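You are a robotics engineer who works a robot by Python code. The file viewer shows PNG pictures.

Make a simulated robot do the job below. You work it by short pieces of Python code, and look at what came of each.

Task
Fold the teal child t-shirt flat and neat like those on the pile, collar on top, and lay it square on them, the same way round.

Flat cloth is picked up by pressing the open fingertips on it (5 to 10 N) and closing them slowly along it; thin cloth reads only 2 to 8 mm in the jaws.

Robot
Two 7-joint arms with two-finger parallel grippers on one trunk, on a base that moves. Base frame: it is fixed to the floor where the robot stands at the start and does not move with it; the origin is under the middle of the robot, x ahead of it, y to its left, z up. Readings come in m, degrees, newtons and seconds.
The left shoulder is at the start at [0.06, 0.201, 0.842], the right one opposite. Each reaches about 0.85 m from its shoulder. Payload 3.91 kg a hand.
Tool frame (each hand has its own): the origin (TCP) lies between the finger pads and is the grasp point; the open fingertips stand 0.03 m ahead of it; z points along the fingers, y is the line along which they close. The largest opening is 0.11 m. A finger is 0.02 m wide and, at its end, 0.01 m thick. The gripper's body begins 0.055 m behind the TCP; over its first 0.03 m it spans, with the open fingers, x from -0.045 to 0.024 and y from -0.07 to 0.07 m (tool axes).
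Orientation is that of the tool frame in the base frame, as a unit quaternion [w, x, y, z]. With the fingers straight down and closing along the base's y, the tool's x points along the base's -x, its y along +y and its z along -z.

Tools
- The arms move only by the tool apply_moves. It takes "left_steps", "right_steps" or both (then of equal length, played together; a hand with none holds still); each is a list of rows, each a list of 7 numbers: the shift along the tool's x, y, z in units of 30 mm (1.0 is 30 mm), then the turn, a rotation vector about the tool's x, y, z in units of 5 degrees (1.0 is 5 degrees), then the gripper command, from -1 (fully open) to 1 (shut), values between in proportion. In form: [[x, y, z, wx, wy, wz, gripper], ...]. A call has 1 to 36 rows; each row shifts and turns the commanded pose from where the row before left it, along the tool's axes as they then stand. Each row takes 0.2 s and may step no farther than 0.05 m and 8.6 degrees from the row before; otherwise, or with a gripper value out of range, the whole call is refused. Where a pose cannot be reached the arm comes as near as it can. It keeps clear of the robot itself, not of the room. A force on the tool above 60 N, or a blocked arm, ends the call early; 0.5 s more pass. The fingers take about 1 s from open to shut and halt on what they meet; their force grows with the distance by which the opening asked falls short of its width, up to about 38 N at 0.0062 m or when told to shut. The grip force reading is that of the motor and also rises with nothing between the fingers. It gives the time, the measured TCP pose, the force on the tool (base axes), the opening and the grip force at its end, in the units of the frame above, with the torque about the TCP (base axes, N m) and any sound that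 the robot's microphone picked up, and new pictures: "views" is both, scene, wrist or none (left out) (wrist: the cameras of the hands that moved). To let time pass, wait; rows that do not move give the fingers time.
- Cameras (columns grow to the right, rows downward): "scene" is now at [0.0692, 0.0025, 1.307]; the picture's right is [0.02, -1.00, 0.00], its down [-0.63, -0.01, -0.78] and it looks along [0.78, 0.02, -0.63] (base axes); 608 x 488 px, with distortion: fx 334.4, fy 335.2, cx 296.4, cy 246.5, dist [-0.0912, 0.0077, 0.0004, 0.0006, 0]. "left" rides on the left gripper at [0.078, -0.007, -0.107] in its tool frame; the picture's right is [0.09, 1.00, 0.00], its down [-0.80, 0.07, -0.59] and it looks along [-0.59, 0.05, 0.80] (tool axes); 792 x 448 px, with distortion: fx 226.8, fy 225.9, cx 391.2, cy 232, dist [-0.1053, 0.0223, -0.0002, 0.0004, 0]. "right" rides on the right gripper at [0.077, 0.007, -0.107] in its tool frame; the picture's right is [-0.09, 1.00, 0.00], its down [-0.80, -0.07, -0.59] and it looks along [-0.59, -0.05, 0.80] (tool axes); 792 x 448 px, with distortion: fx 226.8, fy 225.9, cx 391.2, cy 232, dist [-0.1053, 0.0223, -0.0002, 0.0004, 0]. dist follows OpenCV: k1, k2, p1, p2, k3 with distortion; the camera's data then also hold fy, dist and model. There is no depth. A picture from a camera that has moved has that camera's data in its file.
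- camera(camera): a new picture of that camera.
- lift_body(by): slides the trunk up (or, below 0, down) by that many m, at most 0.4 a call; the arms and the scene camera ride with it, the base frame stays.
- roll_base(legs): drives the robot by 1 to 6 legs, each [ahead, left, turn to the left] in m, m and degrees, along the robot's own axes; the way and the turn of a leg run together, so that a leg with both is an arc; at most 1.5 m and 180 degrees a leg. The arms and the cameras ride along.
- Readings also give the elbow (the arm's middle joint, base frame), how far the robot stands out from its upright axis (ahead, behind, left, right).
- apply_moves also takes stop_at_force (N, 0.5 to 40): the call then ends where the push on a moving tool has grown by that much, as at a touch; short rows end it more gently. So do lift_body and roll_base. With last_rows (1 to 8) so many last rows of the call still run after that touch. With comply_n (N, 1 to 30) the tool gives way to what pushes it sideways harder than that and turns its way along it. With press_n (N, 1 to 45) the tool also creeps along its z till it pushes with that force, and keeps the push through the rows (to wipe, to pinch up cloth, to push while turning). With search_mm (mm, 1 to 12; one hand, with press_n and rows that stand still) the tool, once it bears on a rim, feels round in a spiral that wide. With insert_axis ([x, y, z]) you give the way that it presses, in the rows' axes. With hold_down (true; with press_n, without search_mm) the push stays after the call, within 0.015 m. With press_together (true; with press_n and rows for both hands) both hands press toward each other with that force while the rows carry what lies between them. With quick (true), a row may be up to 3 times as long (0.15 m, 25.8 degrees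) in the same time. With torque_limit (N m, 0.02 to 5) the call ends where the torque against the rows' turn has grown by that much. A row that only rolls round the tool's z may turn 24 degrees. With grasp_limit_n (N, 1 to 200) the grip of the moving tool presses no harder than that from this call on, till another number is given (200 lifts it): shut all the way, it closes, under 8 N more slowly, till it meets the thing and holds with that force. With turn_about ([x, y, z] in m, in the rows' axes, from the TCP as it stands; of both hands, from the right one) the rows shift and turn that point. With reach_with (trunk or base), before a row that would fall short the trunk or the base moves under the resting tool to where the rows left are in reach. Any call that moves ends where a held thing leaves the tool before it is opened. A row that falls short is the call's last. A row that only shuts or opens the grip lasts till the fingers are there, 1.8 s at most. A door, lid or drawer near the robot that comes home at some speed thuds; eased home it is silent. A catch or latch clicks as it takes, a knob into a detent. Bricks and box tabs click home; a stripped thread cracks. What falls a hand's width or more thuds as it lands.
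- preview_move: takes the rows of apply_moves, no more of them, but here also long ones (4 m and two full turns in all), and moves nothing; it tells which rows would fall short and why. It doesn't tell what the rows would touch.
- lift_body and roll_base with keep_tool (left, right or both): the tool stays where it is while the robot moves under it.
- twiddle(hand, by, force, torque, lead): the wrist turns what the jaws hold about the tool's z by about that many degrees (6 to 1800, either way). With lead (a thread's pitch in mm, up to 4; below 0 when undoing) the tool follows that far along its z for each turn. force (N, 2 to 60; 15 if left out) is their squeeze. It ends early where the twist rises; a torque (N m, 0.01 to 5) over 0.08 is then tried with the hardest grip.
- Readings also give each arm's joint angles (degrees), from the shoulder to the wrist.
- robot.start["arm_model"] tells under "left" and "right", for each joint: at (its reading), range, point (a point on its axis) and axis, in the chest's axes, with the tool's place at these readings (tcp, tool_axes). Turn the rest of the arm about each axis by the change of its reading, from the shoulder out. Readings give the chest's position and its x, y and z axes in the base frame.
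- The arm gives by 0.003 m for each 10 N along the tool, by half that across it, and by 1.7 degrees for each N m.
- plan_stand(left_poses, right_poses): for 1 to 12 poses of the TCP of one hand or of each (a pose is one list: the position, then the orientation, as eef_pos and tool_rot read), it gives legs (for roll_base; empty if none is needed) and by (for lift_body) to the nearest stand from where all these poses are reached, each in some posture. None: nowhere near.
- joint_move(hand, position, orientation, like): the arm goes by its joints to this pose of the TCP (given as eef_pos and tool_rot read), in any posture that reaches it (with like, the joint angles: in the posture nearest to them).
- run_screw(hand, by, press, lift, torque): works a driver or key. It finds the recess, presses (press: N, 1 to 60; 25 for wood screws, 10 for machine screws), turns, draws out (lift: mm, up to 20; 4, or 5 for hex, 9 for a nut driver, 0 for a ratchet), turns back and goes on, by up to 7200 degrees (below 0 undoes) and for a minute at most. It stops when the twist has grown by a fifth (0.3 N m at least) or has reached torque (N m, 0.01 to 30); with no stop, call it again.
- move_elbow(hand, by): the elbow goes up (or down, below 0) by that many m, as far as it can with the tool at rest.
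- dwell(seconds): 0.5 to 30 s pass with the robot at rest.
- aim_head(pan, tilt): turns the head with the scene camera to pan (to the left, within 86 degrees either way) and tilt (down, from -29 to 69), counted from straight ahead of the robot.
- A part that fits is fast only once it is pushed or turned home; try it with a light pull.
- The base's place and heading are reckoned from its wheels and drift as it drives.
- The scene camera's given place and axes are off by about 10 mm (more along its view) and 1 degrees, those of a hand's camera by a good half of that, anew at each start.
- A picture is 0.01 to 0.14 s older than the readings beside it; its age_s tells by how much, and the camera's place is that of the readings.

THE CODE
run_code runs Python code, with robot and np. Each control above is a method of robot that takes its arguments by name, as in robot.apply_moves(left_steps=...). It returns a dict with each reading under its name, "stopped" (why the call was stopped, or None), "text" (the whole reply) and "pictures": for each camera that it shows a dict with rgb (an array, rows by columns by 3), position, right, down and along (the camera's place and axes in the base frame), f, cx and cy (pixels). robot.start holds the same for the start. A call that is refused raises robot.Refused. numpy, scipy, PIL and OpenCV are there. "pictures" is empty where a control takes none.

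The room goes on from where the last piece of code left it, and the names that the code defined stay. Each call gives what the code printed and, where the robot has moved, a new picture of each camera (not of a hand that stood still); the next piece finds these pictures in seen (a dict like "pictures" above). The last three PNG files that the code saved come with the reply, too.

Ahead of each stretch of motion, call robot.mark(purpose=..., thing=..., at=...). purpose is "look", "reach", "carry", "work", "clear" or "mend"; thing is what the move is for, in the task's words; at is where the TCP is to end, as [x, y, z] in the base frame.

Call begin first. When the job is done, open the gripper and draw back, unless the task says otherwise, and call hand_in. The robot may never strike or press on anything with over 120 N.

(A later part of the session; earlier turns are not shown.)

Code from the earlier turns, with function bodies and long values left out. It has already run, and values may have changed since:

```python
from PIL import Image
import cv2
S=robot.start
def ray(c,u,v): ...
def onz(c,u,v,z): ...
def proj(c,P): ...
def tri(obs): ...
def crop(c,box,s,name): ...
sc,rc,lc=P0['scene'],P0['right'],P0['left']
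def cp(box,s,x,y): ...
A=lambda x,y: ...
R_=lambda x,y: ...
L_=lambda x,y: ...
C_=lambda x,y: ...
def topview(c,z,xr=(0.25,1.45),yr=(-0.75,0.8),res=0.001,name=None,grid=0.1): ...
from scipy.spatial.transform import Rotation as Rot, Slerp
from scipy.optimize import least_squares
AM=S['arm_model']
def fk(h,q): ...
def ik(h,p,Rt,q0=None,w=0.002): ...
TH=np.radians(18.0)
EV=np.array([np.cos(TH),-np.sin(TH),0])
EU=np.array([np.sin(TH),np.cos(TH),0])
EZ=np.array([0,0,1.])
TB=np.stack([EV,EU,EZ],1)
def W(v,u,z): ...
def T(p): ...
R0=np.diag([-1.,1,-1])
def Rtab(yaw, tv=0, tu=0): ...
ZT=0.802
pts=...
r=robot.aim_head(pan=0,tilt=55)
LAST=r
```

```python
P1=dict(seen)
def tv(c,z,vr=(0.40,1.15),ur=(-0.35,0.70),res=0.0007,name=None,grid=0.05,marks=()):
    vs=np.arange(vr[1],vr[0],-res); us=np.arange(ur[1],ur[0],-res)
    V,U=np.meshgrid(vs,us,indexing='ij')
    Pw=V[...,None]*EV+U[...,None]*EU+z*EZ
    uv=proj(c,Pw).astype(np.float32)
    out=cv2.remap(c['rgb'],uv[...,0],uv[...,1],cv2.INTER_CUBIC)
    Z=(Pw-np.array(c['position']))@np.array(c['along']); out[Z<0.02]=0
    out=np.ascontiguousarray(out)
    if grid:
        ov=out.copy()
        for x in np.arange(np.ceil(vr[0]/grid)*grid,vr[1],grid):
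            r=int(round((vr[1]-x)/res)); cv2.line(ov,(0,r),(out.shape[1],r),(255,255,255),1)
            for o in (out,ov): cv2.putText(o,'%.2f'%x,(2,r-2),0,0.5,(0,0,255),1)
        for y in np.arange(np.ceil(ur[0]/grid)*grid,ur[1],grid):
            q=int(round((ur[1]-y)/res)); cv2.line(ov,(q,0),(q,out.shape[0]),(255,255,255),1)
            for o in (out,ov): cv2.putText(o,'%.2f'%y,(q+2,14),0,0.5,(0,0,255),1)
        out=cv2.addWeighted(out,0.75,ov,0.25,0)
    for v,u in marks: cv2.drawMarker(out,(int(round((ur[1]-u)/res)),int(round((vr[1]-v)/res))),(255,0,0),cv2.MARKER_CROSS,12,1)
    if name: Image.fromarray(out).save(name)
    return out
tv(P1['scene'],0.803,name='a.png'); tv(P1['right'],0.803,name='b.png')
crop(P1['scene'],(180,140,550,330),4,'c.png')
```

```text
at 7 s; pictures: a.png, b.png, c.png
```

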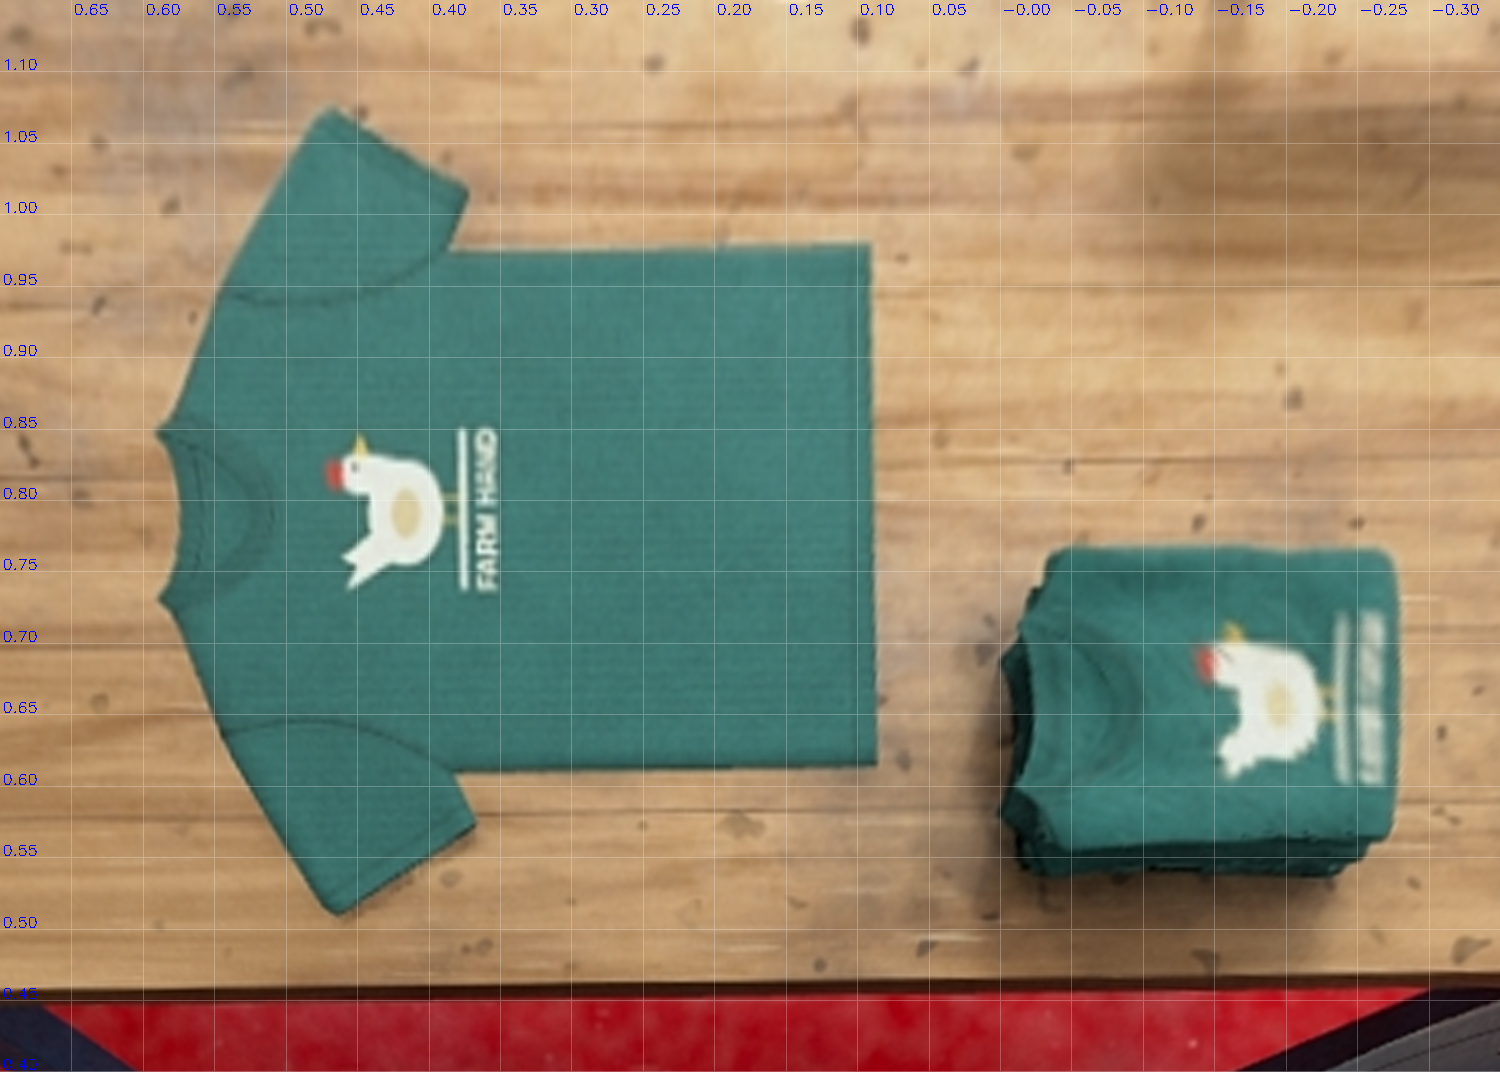

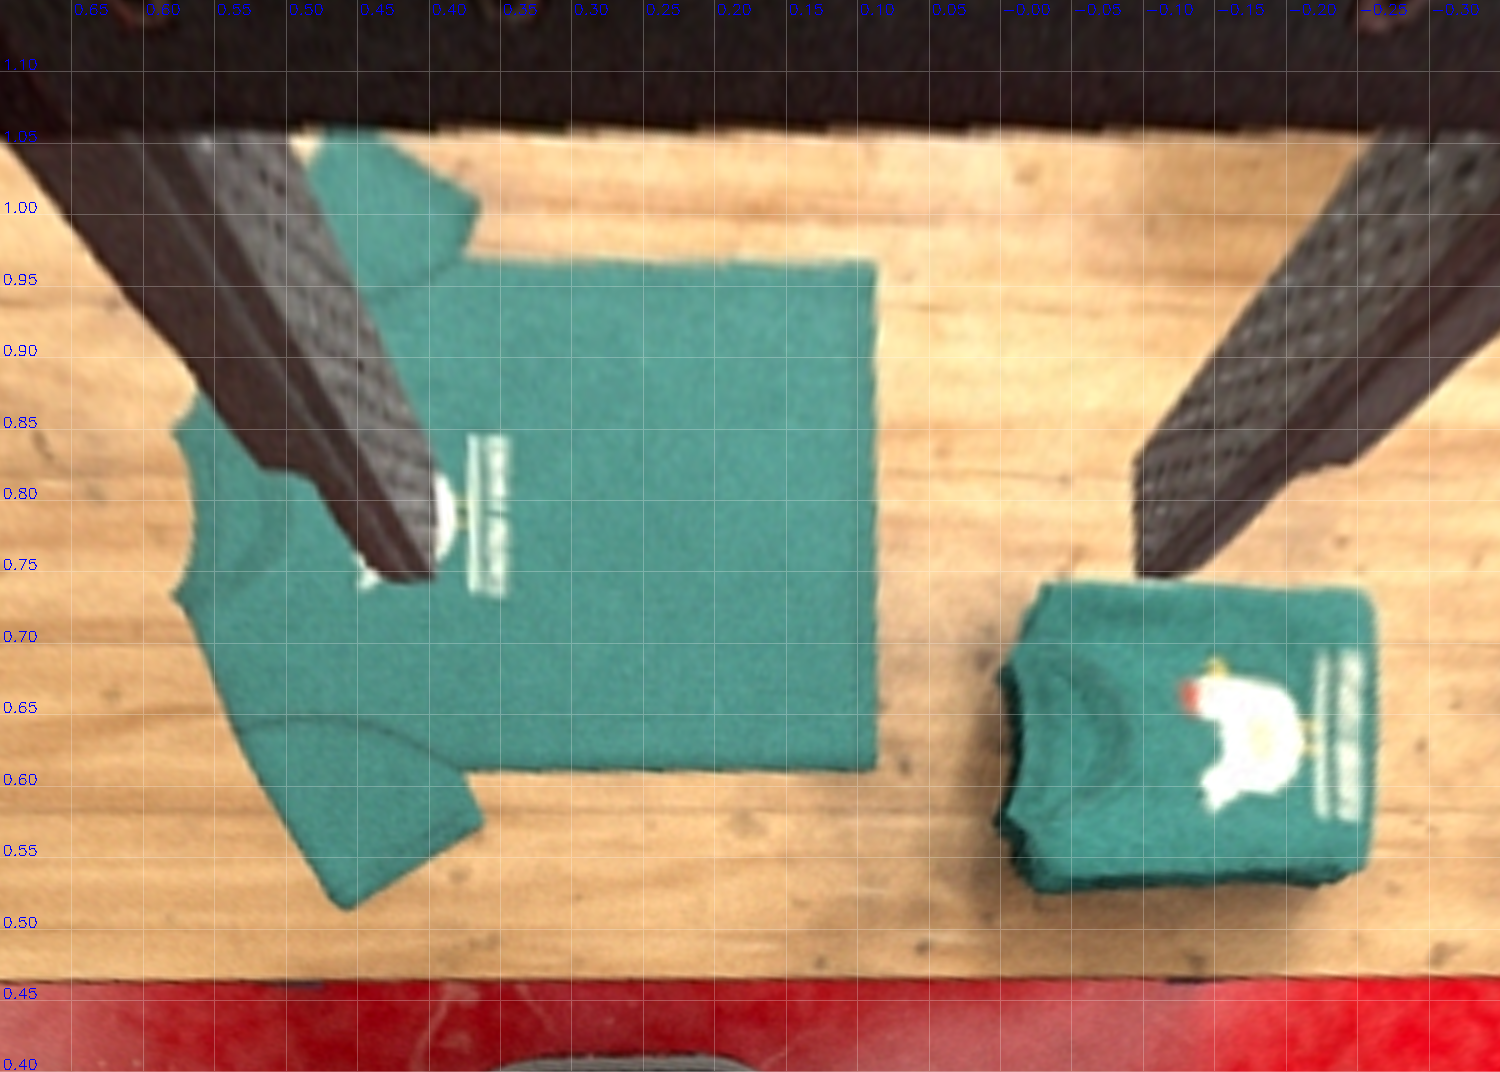

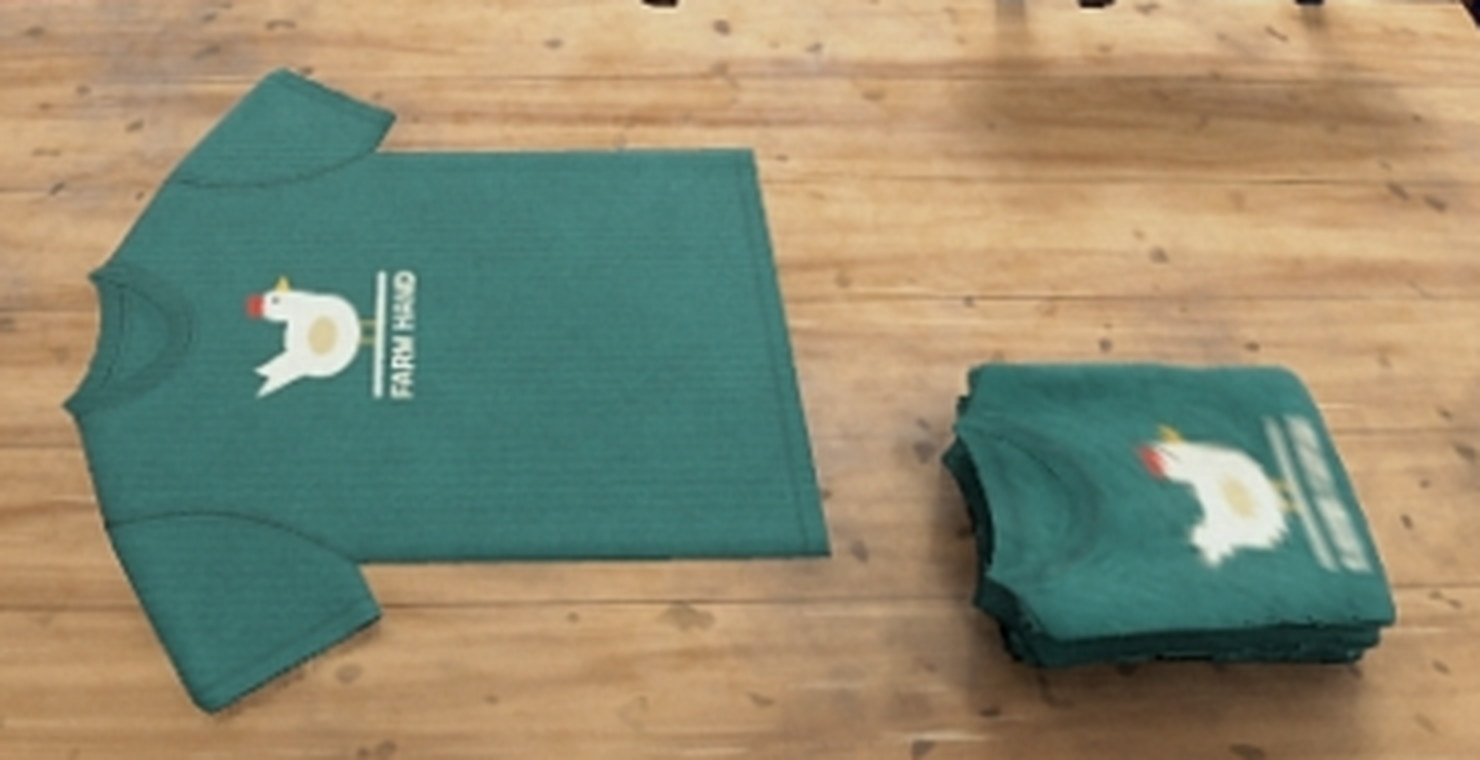

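```python
def q2R(q): return Rot.from_quat([q[1],q[2],q[3],q[0]]).as_matrix()
def pose(h,r=None):
    r=r or LAST
    return TB.T@np.array(r[h+'_eef_pos']), TB.T@q2R(r[h+'_tool_rot'])   # table frame
def tip(h,r=None):
    p,R=pose(h,r); return p+0.03*R[:,2]
def G(o): return float(np.clip(1-o/0.055,-1,1))
def rows_from(h,seq):
    # seq: list of (tip position, R, gripper) in the table frame
    p,R=pose(h); out=[]
    for t,Rn,g in seq:
        pn=np.asarray(t)-0.03*Rn[:,2]
        d=R.T@(pn-p)/0.03; w=Rot.from_matrix(R.T@Rn).as_rotvec(degrees=True)/5
        out.append([float(x) for x in (*d,*w,g)]); p,R=pn,Rn
    return out
def ease(n,a=0.6):
    s=np.arange(1,n+1)/n
    return (1-a)*s+a*(0.5-0.5*np.cos(np.pi*s))
def line(h,t1,R1,g0,g1,n,t0=None,Rs=None,a=0.6):
    t0=tip(h) if t0 is None else np.asarray(t0); Rs=pose(h)[1] if Rs is None else Rs
    sl=Slerp([0,1],Rot.from_matrix([Rs,R1]))
    return [(t0+(np.asarray(t1)-t0)*s,sl(min(s,1)).as_matrix(),g0+(g1-g0)*s) for s in ease(n,a)]
def report(r):
    print('t',r['t'],'stopped',r['stopped'])
    for h in ('left','right'):
        p,R=pose(h,r)
        print(h,'tip',tip(h,r).round(4),'z',R[:,2].round(2),'x',R[:,0].round(2),'F',(TB.T@np.array(r[h+'_wrist_force'])).round(1),'open',r[h+'_opening'],'gf',r[h+'_gripper_force'],'q',r[h+'_joint angles'])
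    print('chest',T(r['chest position']).round(3))
    ex=[l for l in r['text'].split('\n') if not l.startswith(('t:','left_','right_','trunk travel','robot x','stands','chest','head'))]
    if ex: print(ex)
def go(L=None,R=None,**kw):
    global LAST
    a={}
    if L is not None: a['left_steps']=rows_from('left',L)
    if R is not None: a['right_steps']=rows_from('right',R)
    LAST=robot.apply_moves(**a,**kw); report(LAST); return LAST
def prev(L=None,R=None):
    a={}
    if L is not None: a['left_steps']=rows_from('left',L)
    if R is not None: a['right_steps']=rows_from('right',R)
    print(robot.preview_move(**a)['text'])
def mark(purpose,t,thing='teal child t-shirt'):
    robot.mark(purpose=purpose,thing=thing,at=[float(x) for x in W(t[0],t[1],t[2]+0.03)])
report(LAST)
tL=[0.694,0.540,0.845]; tR=[0.694,0.109,0.845]
L=line('left',tL,Rtab(90),-1,G(0.05),16); R=line('right',tR,Rtab(-90),-1,G(0.05),16)
prev(L,R)
```

```text
t 7.4 stopped None
left tip [0.5349 0.5372 1.2841] z [-0. -0. -1.] x [-1. -0.  0.] F [-0.5  0.3  0.4] open 0.11 gf 0.2 q [-16.0, 7.7, 6.4, 68.7, -20.7, 110.3, 16.4]
right tip [0.508  0.1977 1.3009] z [-0. -0. -1.] x [-1. -0.  0.] F [ 0.  -0.1 -0.3] open 0.11 gf 0.0 q [-29.7, 12.1, 10.8, 67.4, -18.9, 113.0, 34.9]
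chest [0.151 0.314 1.092]
every row is in reach
at 7 s; pictures: scene
```

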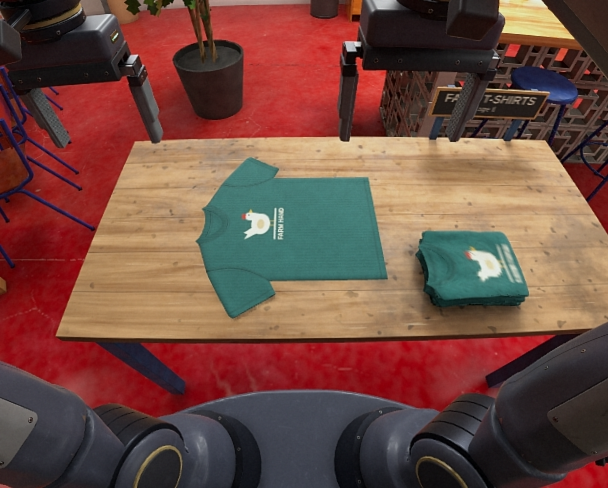

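```python
mark('reach',tL)
go(L,R);
```

```text
t 11.8 stopped None
left tip [0.6937 0.5401 0.8455] z [ 0.  0. -1.] x [ 0. -1.  0.] F [-0.1  0.6  0.5] open 0.05 gf 0.2 q [-6.5, 51.2, -15.0, 84.2, -12.0, 45.1, 95.5]
right tip [0.6936 0.1097 0.8458] z [-0.    0.01 -1.  ] x [-0.    1.    0.01] F [ 0.2 -0.  -0.2] open 0.05 gf 0.1 q [-8.6, 51.7, -14.9, 84.6, -11.6, 44.8, 97.6]
chest [0.152 0.314 1.092]
["left joints allow a turn about the tool's z of: [300.0, -120.0]", "right joints allow a turn about the tool's z of: [120.0, -300.0]"]
at 12 s; pictures: scene, right, left
```

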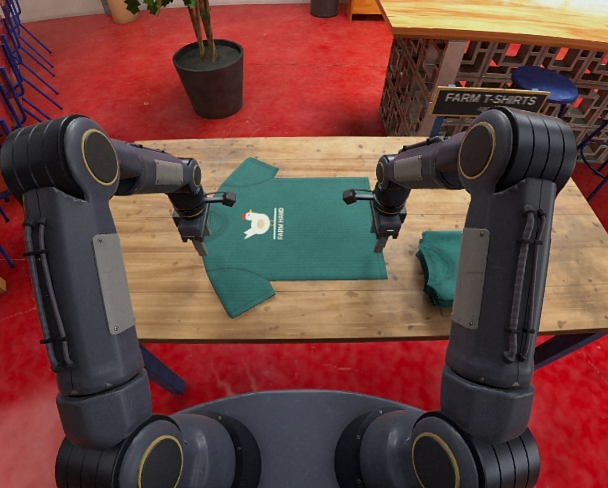

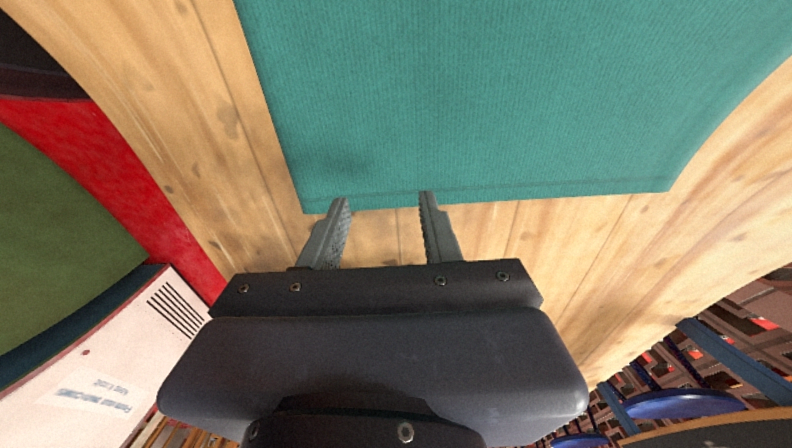

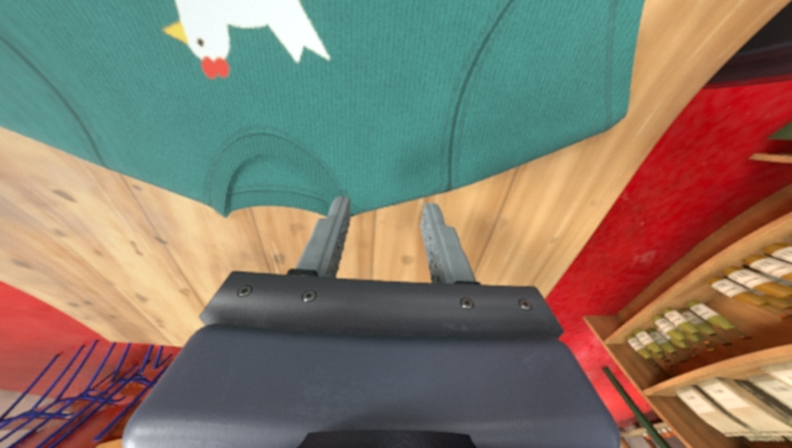

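```python
P2=dict(seen)
tv(P2['left'],0.803,vr=(0.48,1.0),ur=(0.3,0.65),res=0.0005,name='a.png',grid=0.025,marks=[(0.669,0.54),(0.719,0.54)])
tv(P2['right'],0.803,vr=(0.55,1.02),ur=(0.03,0.3),res=0.0005,name='b.png',grid=0.025,marks=[(0.669,0.109),(0.719,0.109)])
for h in ('left','right'):
    p,Rr=pose(h); print(h,[proj(P2[h],TB@(p+Rr@np.array([0.01,s*0.025,0.03]))).round(1) for s in (-1,1)])
crop(P2['left'],(300,170,480,260),6,'c.png')
```

```text
left [array([353.1, 189.9]), array([427.9, 195.8])]
right [array([353.1, 195.3]), array([427.6, 189.3])]
at 12 s; pictures: a.png, b.png, c.png
```

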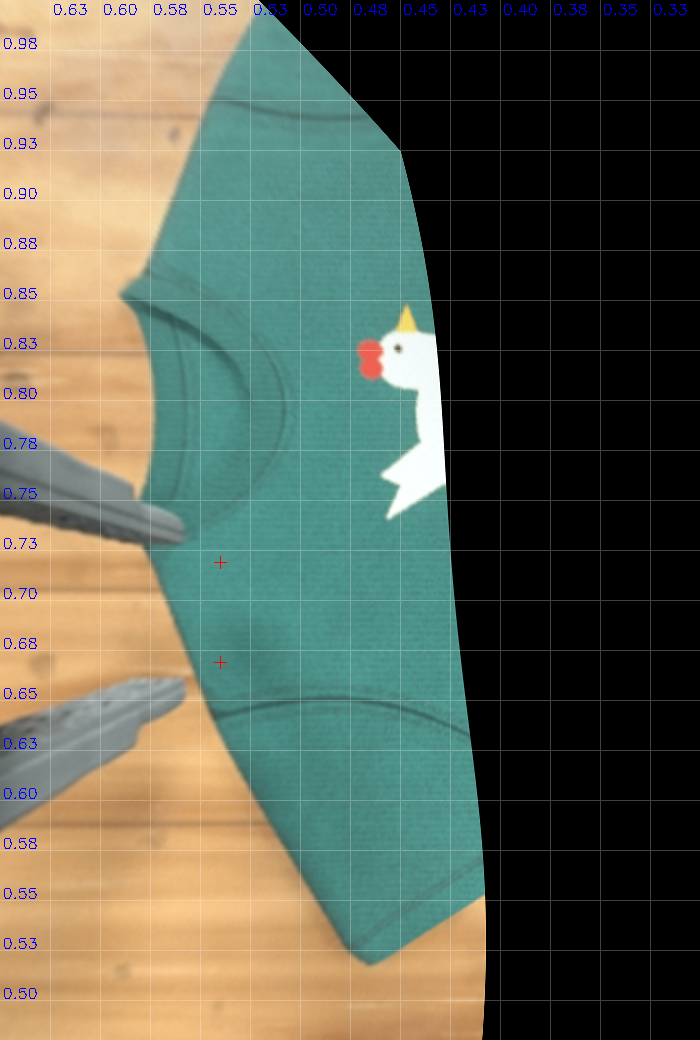

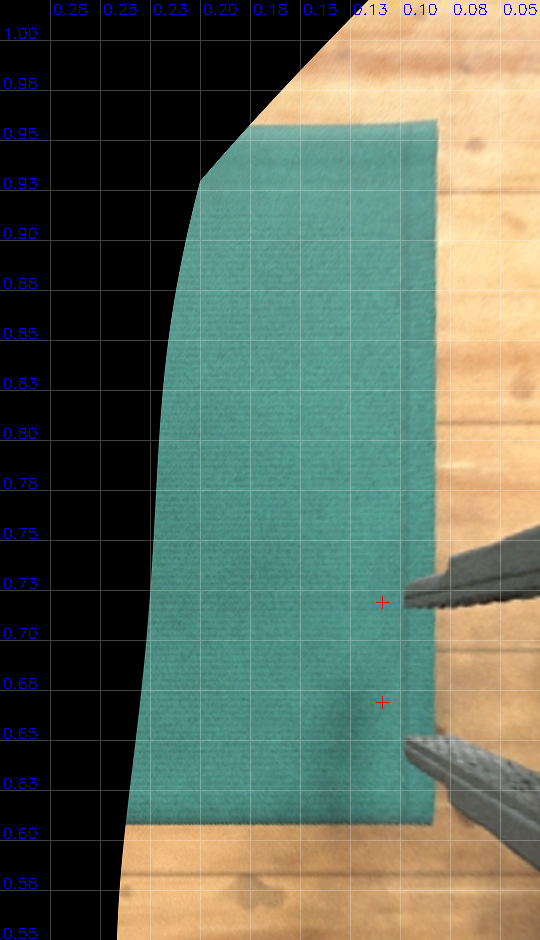

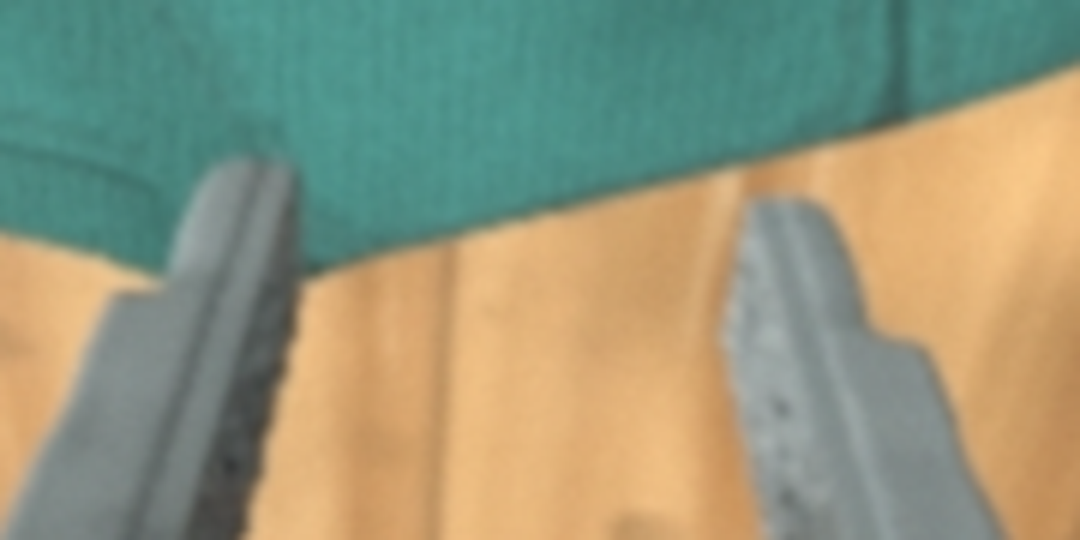

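```python
tL=[0.695,0.539,0.814]; tR=[0.699,0.106,0.814]
mark('reach',[0.695,0.539,0.802])
g=G(0.05)
go(line('left',tL,Rtab(90),g,g,3),line('right',tR,Rtab(-90),g,g,3));
still=[[0,0,0,0,0,0,g]]*7
LAST=robot.apply_moves(left_steps=still,right_steps=still,press_n=7); report(LAST)
```

```text
t 12.7 stopped None
left tip [0.6946 0.5391 0.8148] z [ 0.  0. -1.] x [ 0. -1.  0.] F [-0.4  0.5  0.3] open 0.05 gf 0.0 q [-5.4, 54.9, -15.1, 83.6, -11.7, 41.7, 95.5]
right tip [0.699  0.1065 0.814 ] z [-0. -0. -1.] x [-0.  1. -0.] F [ 0.2 -0.   0.1] open 0.05 gf 0.1 q [-7.2, 56.2, -15.2, 82.5, -11.5, 42.4, 97.2]
chest [0.152 0.314 1.092]
["left joints allow a turn about the tool's z of: [300.0, -120.0]", "right joints allow a turn about the tool's z of: [120.0, -300.0]"]
t 14.3 stopped None
left tip [0.6951 0.5392 0.8027] z [ 0.  0. -1.] x [ 0. -1. -0.] F [-0.8  0.2  7.8] open 0.05 gf 0.1 q [-4.8, 56.7, -15.1, 82.9, -11.5, 40.4, 95.3]
right tip [0.6989 0.1063 0.802 ] z [ 0. -0. -1.] x [-0.  1. -0.] F [-0.8  0.3  8.5] open 0.05 gf 0.0 q [-6.6, 57.8, -15.2, 82.1, -11.4, 41.0, 97.1]
chest [0.151 0.314 1.093]
["left joints allow a turn about the tool's z of: [300.0, -120.0]", "right joints allow a turn about the tool's z of: [120.0, -300.0]"]
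at 14 s; pictures: scene, right, left
```

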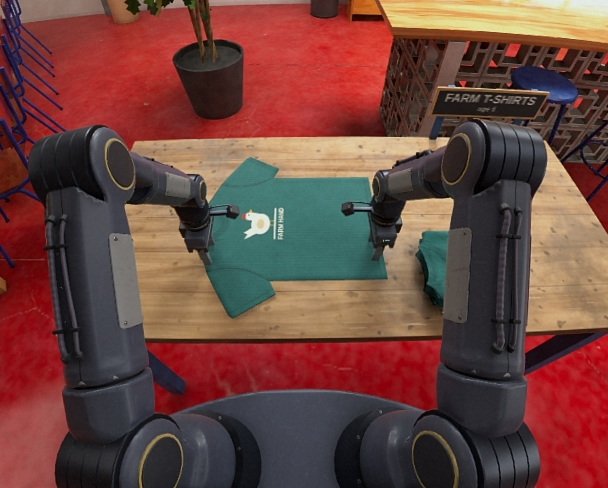

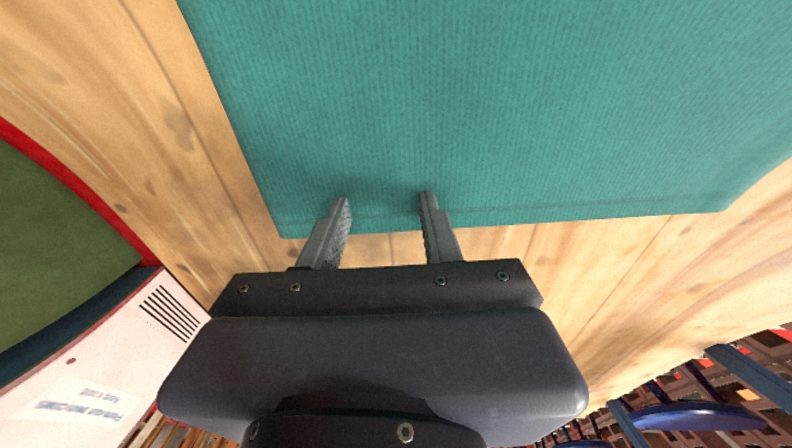

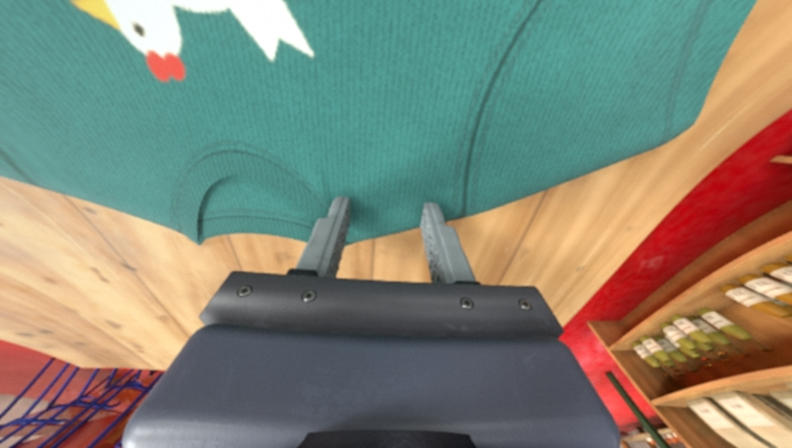

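```python
P3=dict(seen)
mark('work',[0.695,0.539,0.802])
cl=[[0,0,0,0,0,0,float(x)] for x in np.linspace(G(0.05),1,11)[1:]]+[[0,0,0,0,0,0,1.0]]*2
LAST=robot.apply_moves(left_steps=cl,right_steps=cl,press_n=7); report(LAST)
```

```text
t 19.7 stopped None
left tip [0.6953 0.5383 0.8029] z [ 0. -0. -1.] x [-0. -1.  0.] F [0.4 0.6 6.5] open 0.0036 gf 38.2 q [-4.9, 56.6, -15.0, 82.9, -11.4, 40.6, 94.9]
right tip [0.6994 0.1064 0.8021] z [ 0.01 -0.01 -1.  ] x [-0.    1.   -0.01] F [0.6 0.2 6.9] open 0.0039 gf 38.0 q [-7.0, 57.6, -15.5, 82.5, -11.4, 40.4, 97.3]
chest [0.152 0.314 1.092]
["left joints allow a turn about the tool's z of: [300.0, -120.0]", "right joints allow a turn about the tool's z of: [120.0, -300.0]"]
at 20 s; pictures: scene, right, left
```

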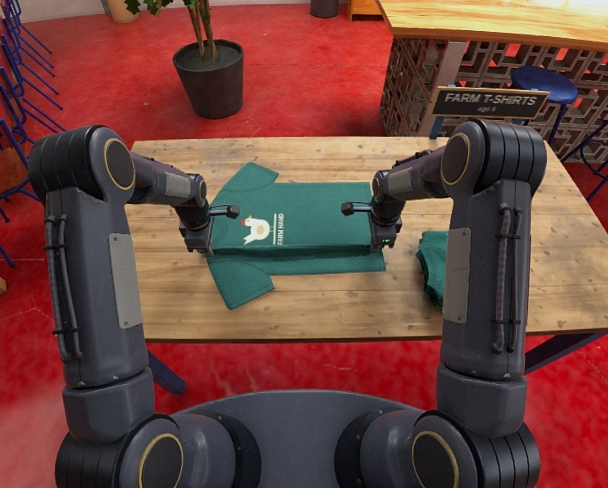

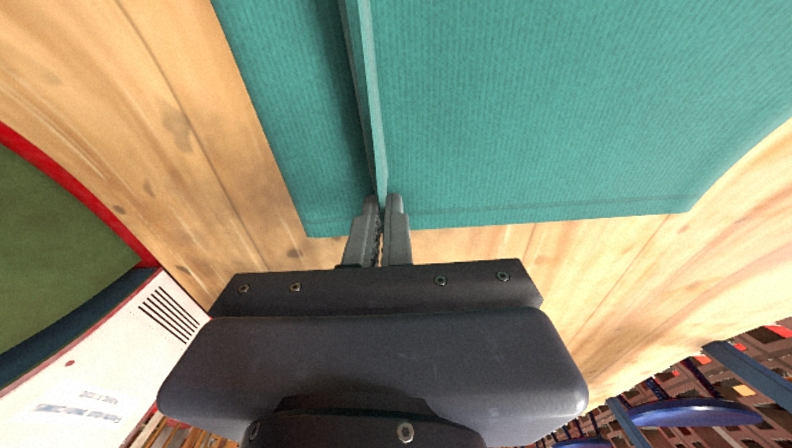

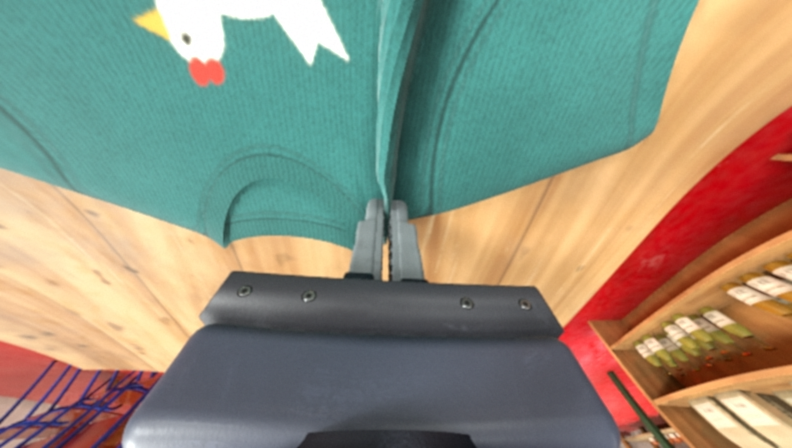

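```python
tL=[0.722,0.540,0.99]; tR=[0.726,0.105,0.99]
mark('work',tL)
go(line('left',tL,Rtab(90),1,1,10),line('right',tR,Rtab(-90),1,1,10));
```

```text
t 22.7 stopped None
left tip [0.7216 0.5402 0.987 ] z [-0. -0. -1.] x [-0. -1.  0.] F [-0.  -0.6 -0.1] open 0.0036 gf 38.0 q [-11.6, 42.2, -15.8, 71.7, -10.2, 67.4, 93.4]
right tip [0.7258 0.1039 0.9859] z [-0.01  0.   -1.  ] x [-0.  1.  0.] F [ 0.1  1.3 -0.6] open 0.0039 gf 37.7 q [-12.9, 43.4, -15.9, 70.7, -9.8, 67.9, 95.0]
chest [0.152 0.314 1.092]
["left joints allow a turn about the tool's z of: [290.0, -110.0]", "right joints allow a turn about the tool's z of: [110.0, -290.0]"]
at 23 s; pictures: scene, right, left
```

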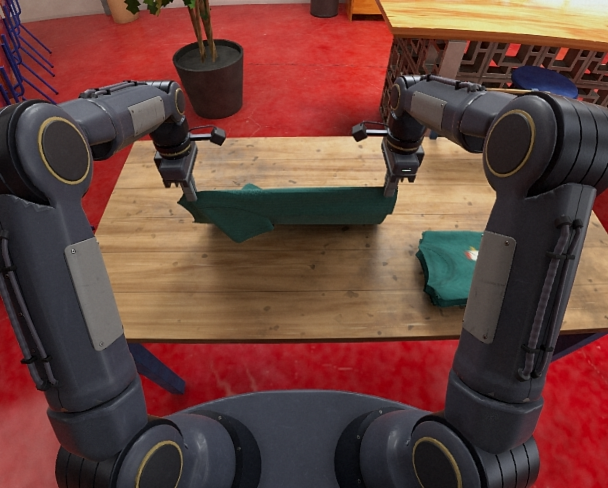

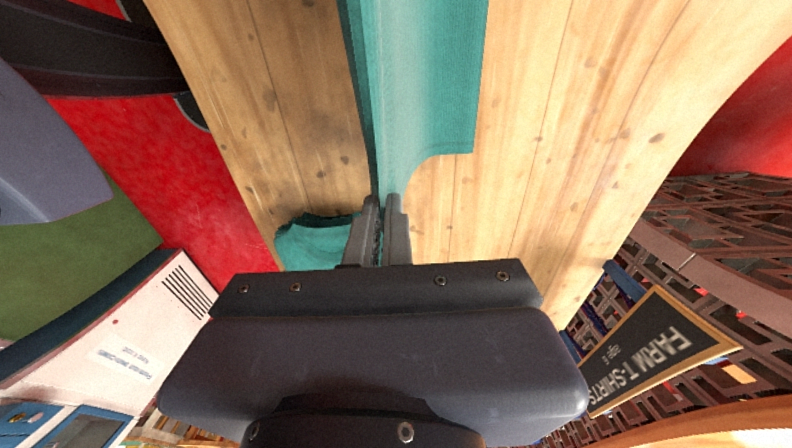

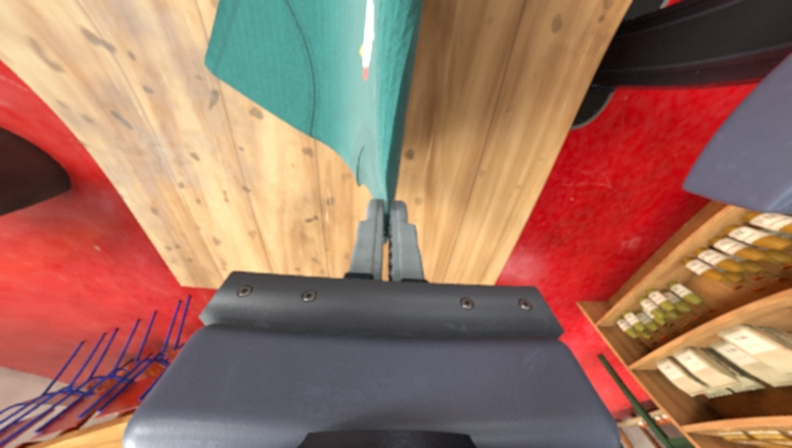

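```python
P4=dict(seen)
crop(P4['scene'],(150,150,430,270),5,'a.png')
crop(P4['right'],(280,0,520,240),4,'b.png')
crop(P4['left'],(190,0,480,240),4,'c.png')
for z in (0.803,0.82,0.84,0.86): print(z,T(onz(P4['scene'],239,242,z)).round(3))
print('far hem corner',T(onz(P4['right'],473,153,0.803)).round(3),'far sleeve',T(onz(P4['left'],205,65,0.803)).round(3))
```

```text
0.803 [0.727 0.469 0.803]
0.82 [0.715 0.465 0.82 ]
0.84 [0.701 0.461 0.84 ]
0.86 [0.686 0.457 0.86 ]
far hem corner [0.838 0.077 0.803] far sleeve [0.954 0.463 0.803]
at 23 s; pictures: a.png, b.png, c.png
```

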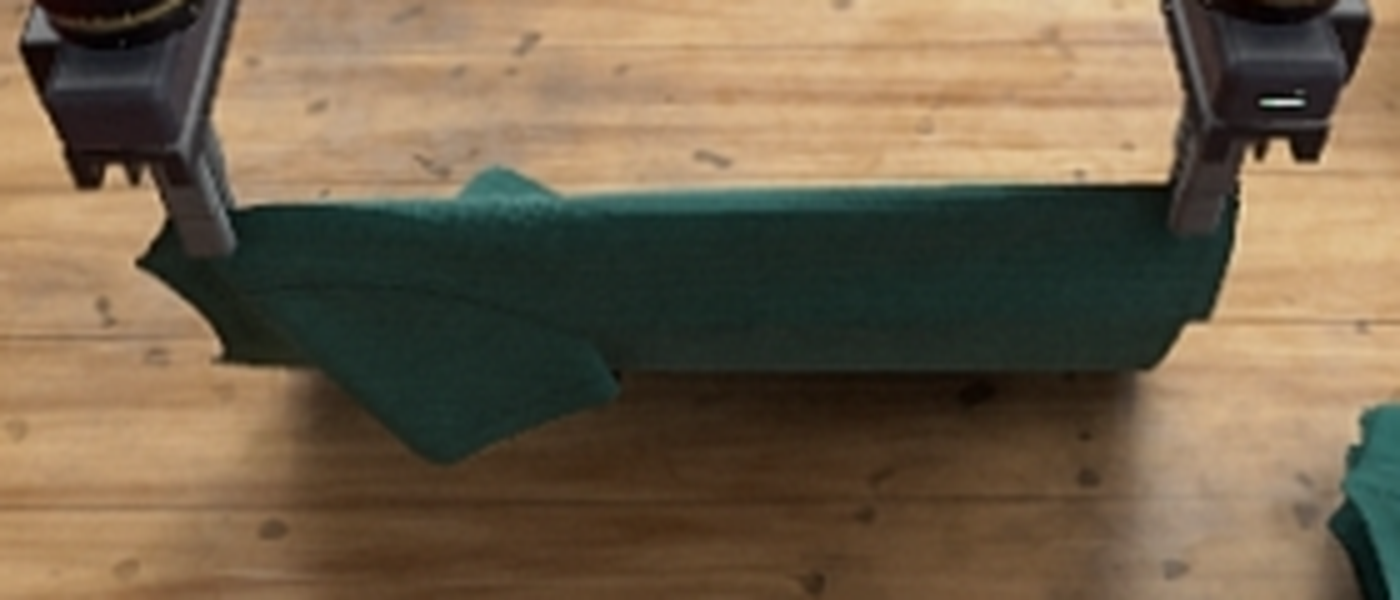

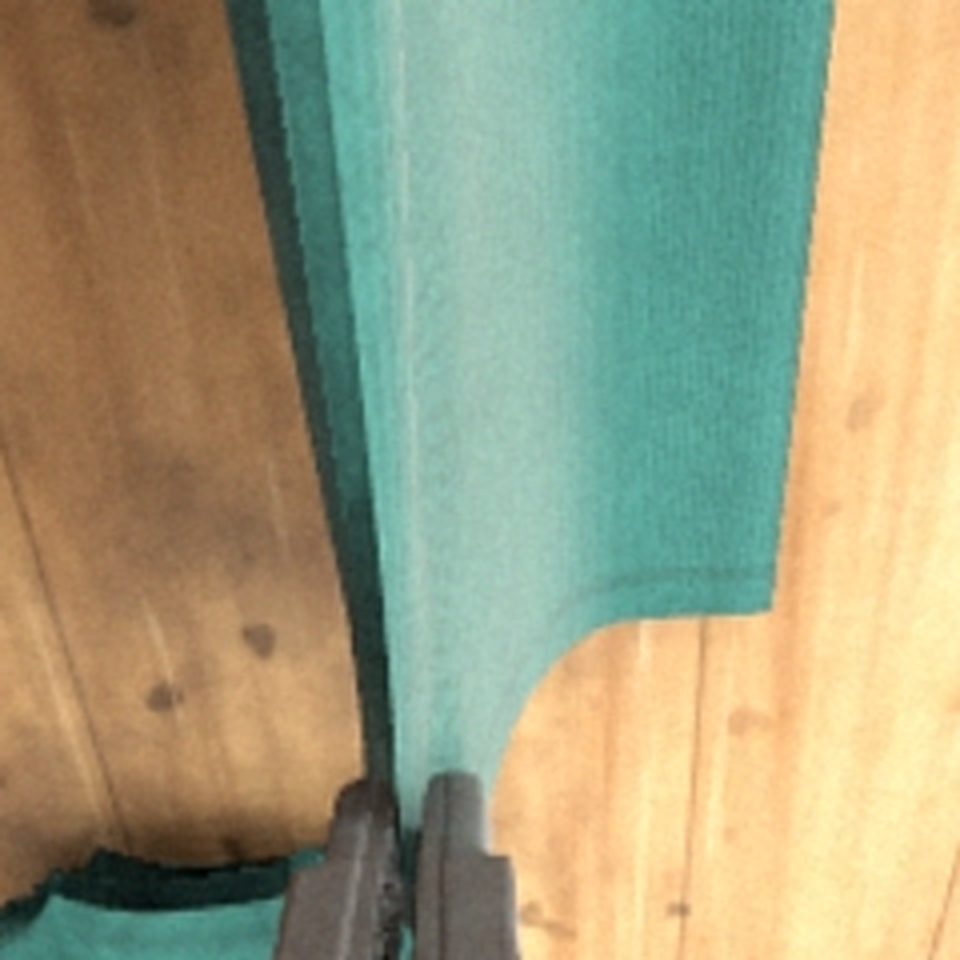

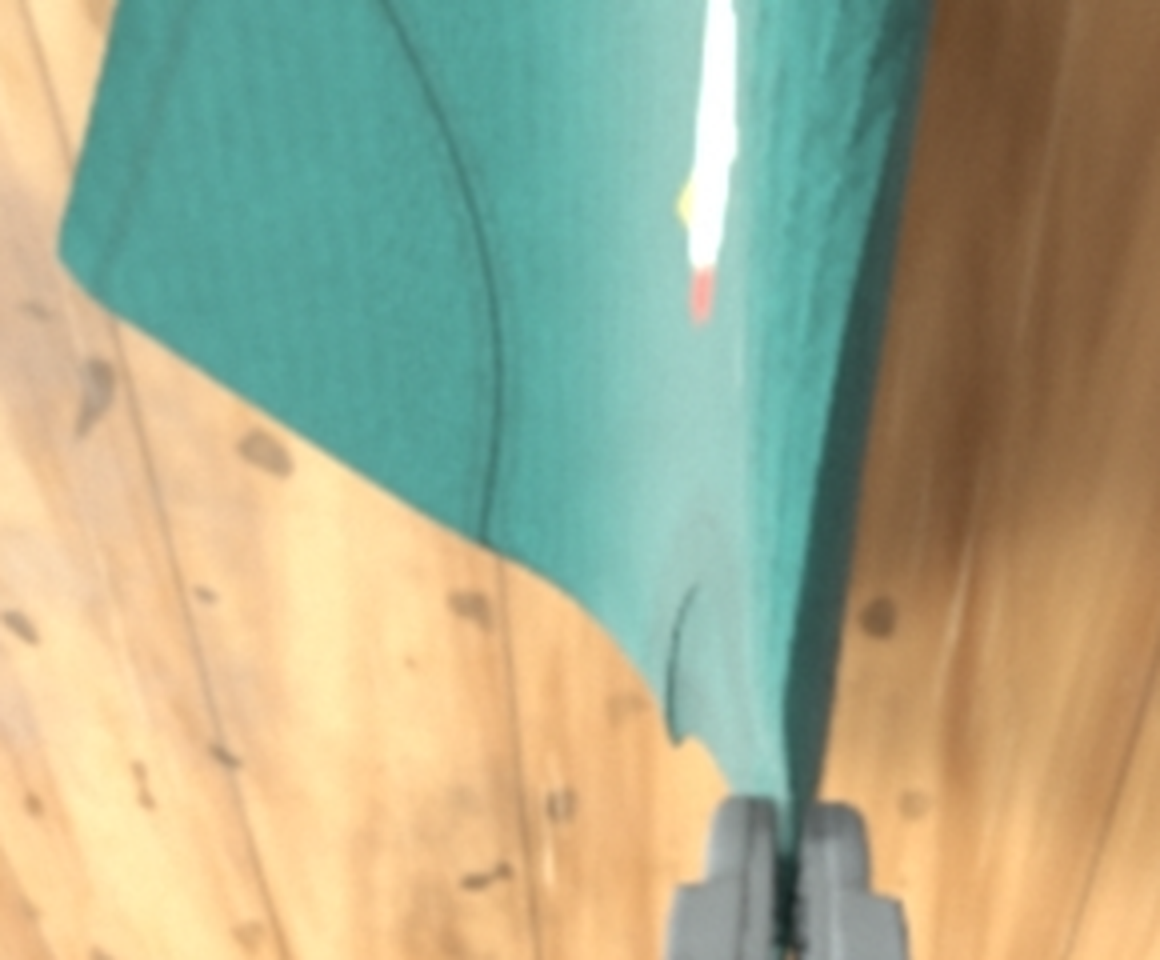

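```python
def curve(h,pts,tilts,yaw,g,n,a=0.5,tu=None):
    # smooth path through tip points (first is the present tip), tilt interpolated
    from scipy.interpolate import PchipInterpolator as PI
    pts=np.array([tip(h)]+[list(p) for p in pts]); d=np.r_[0,np.cumsum(np.linalg.norm(np.diff(pts,axis=0),axis=1))]; d/=d[-1]
    f=PI(d,pts); ft=PI(d,tilts); fy=PI(d,yaw if np.ndim(yaw) else [yaw]*len(d)); fg=PI(d,g if np.ndim(g) else [g]*len(d)); fu=PI(d,tu if tu is not None else [0]*len(d))
    return [(f(s),Rtab(float(fy(s)),float(ft(s)),float(fu(s))),float(np.clip(fg(s),-1,1))) for s in np.clip(ease(n,a),0,1)]
prof=[(0.685,0.958),(0.625,0.905),(0.575,0.852),(0.548,0.822),(0.533,0.814)]
tl=[0,5,15,27,34,36]
L=curve('left',[(v,0.540,z) for v,z in prof],tl,90,1,18)
R=curve('right',[(v,0.105,z) for v,z in prof],tl,-90,1,18)
pv=robot.preview_move(left_steps=rows_from('left',L),right_steps=rows_from('right',R))['text']; print(pv)
if pv.startswith('every'):
    mark('work',L[-1][0]); go(L,R)
```

```text
every row is in reach
t 27.8 stopped None
left tip [0.5332 0.5399 0.8133] z [ 0.59  0.   -0.81] x [ 0. -1.  0.] F [-0.1  0.1 -0.2] open 0.0035 gf 38.1 q [-22.9, 58.2, -40.0, 143.4, -13.8, -52.4, 105.9]
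right tip [0.5334 0.1058 0.8138] z [ 0.59  0.   -0.81] x [0. 1. 0.] F [ 0.3  0.4 -0.3] open 0.0038 gf 38.6 q [-28.2, 60.5, -40.4, 143.7, -11.3, -52.2, 109.4]
chest [0.151 0.314 1.092]
["left joints allow a turn about the tool's z of: [350.0, -220.0]", "right joints allow a turn about the tool's z of: [210.0, -350.0]"]
at 28 s; pictures: scene, right, left
```

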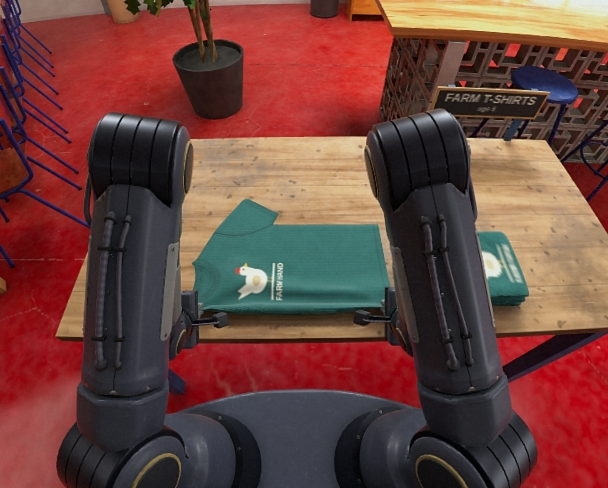

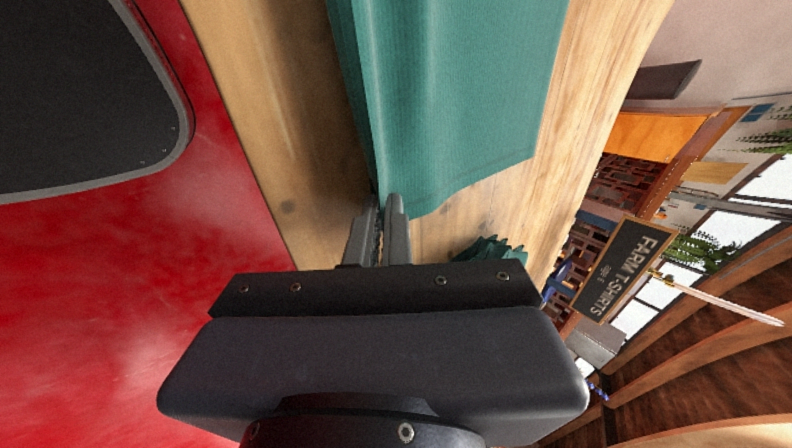

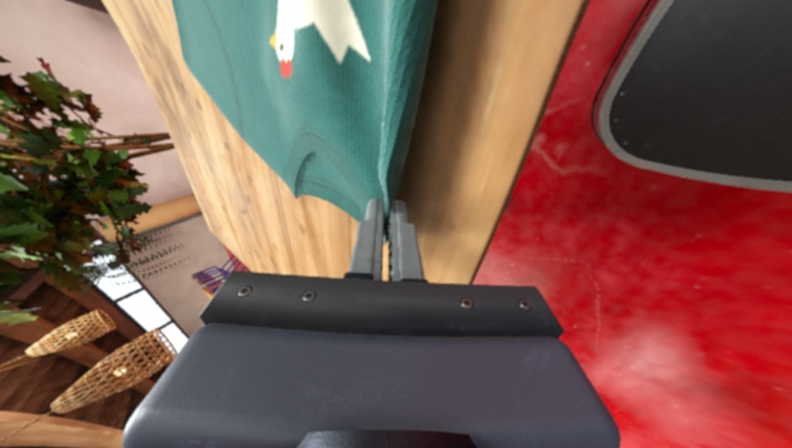

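```python
P5=dict(seen)
crop(P5['scene'],(170,185,410,335),6,'a.png')
crop(P5['right'],(280,0,600,260),4,'b.png')
crop(P5['left'],(160,0,480,260),4,'c.png')
```

```text
at 28 s; pictures: a.png, b.png, c.png
```

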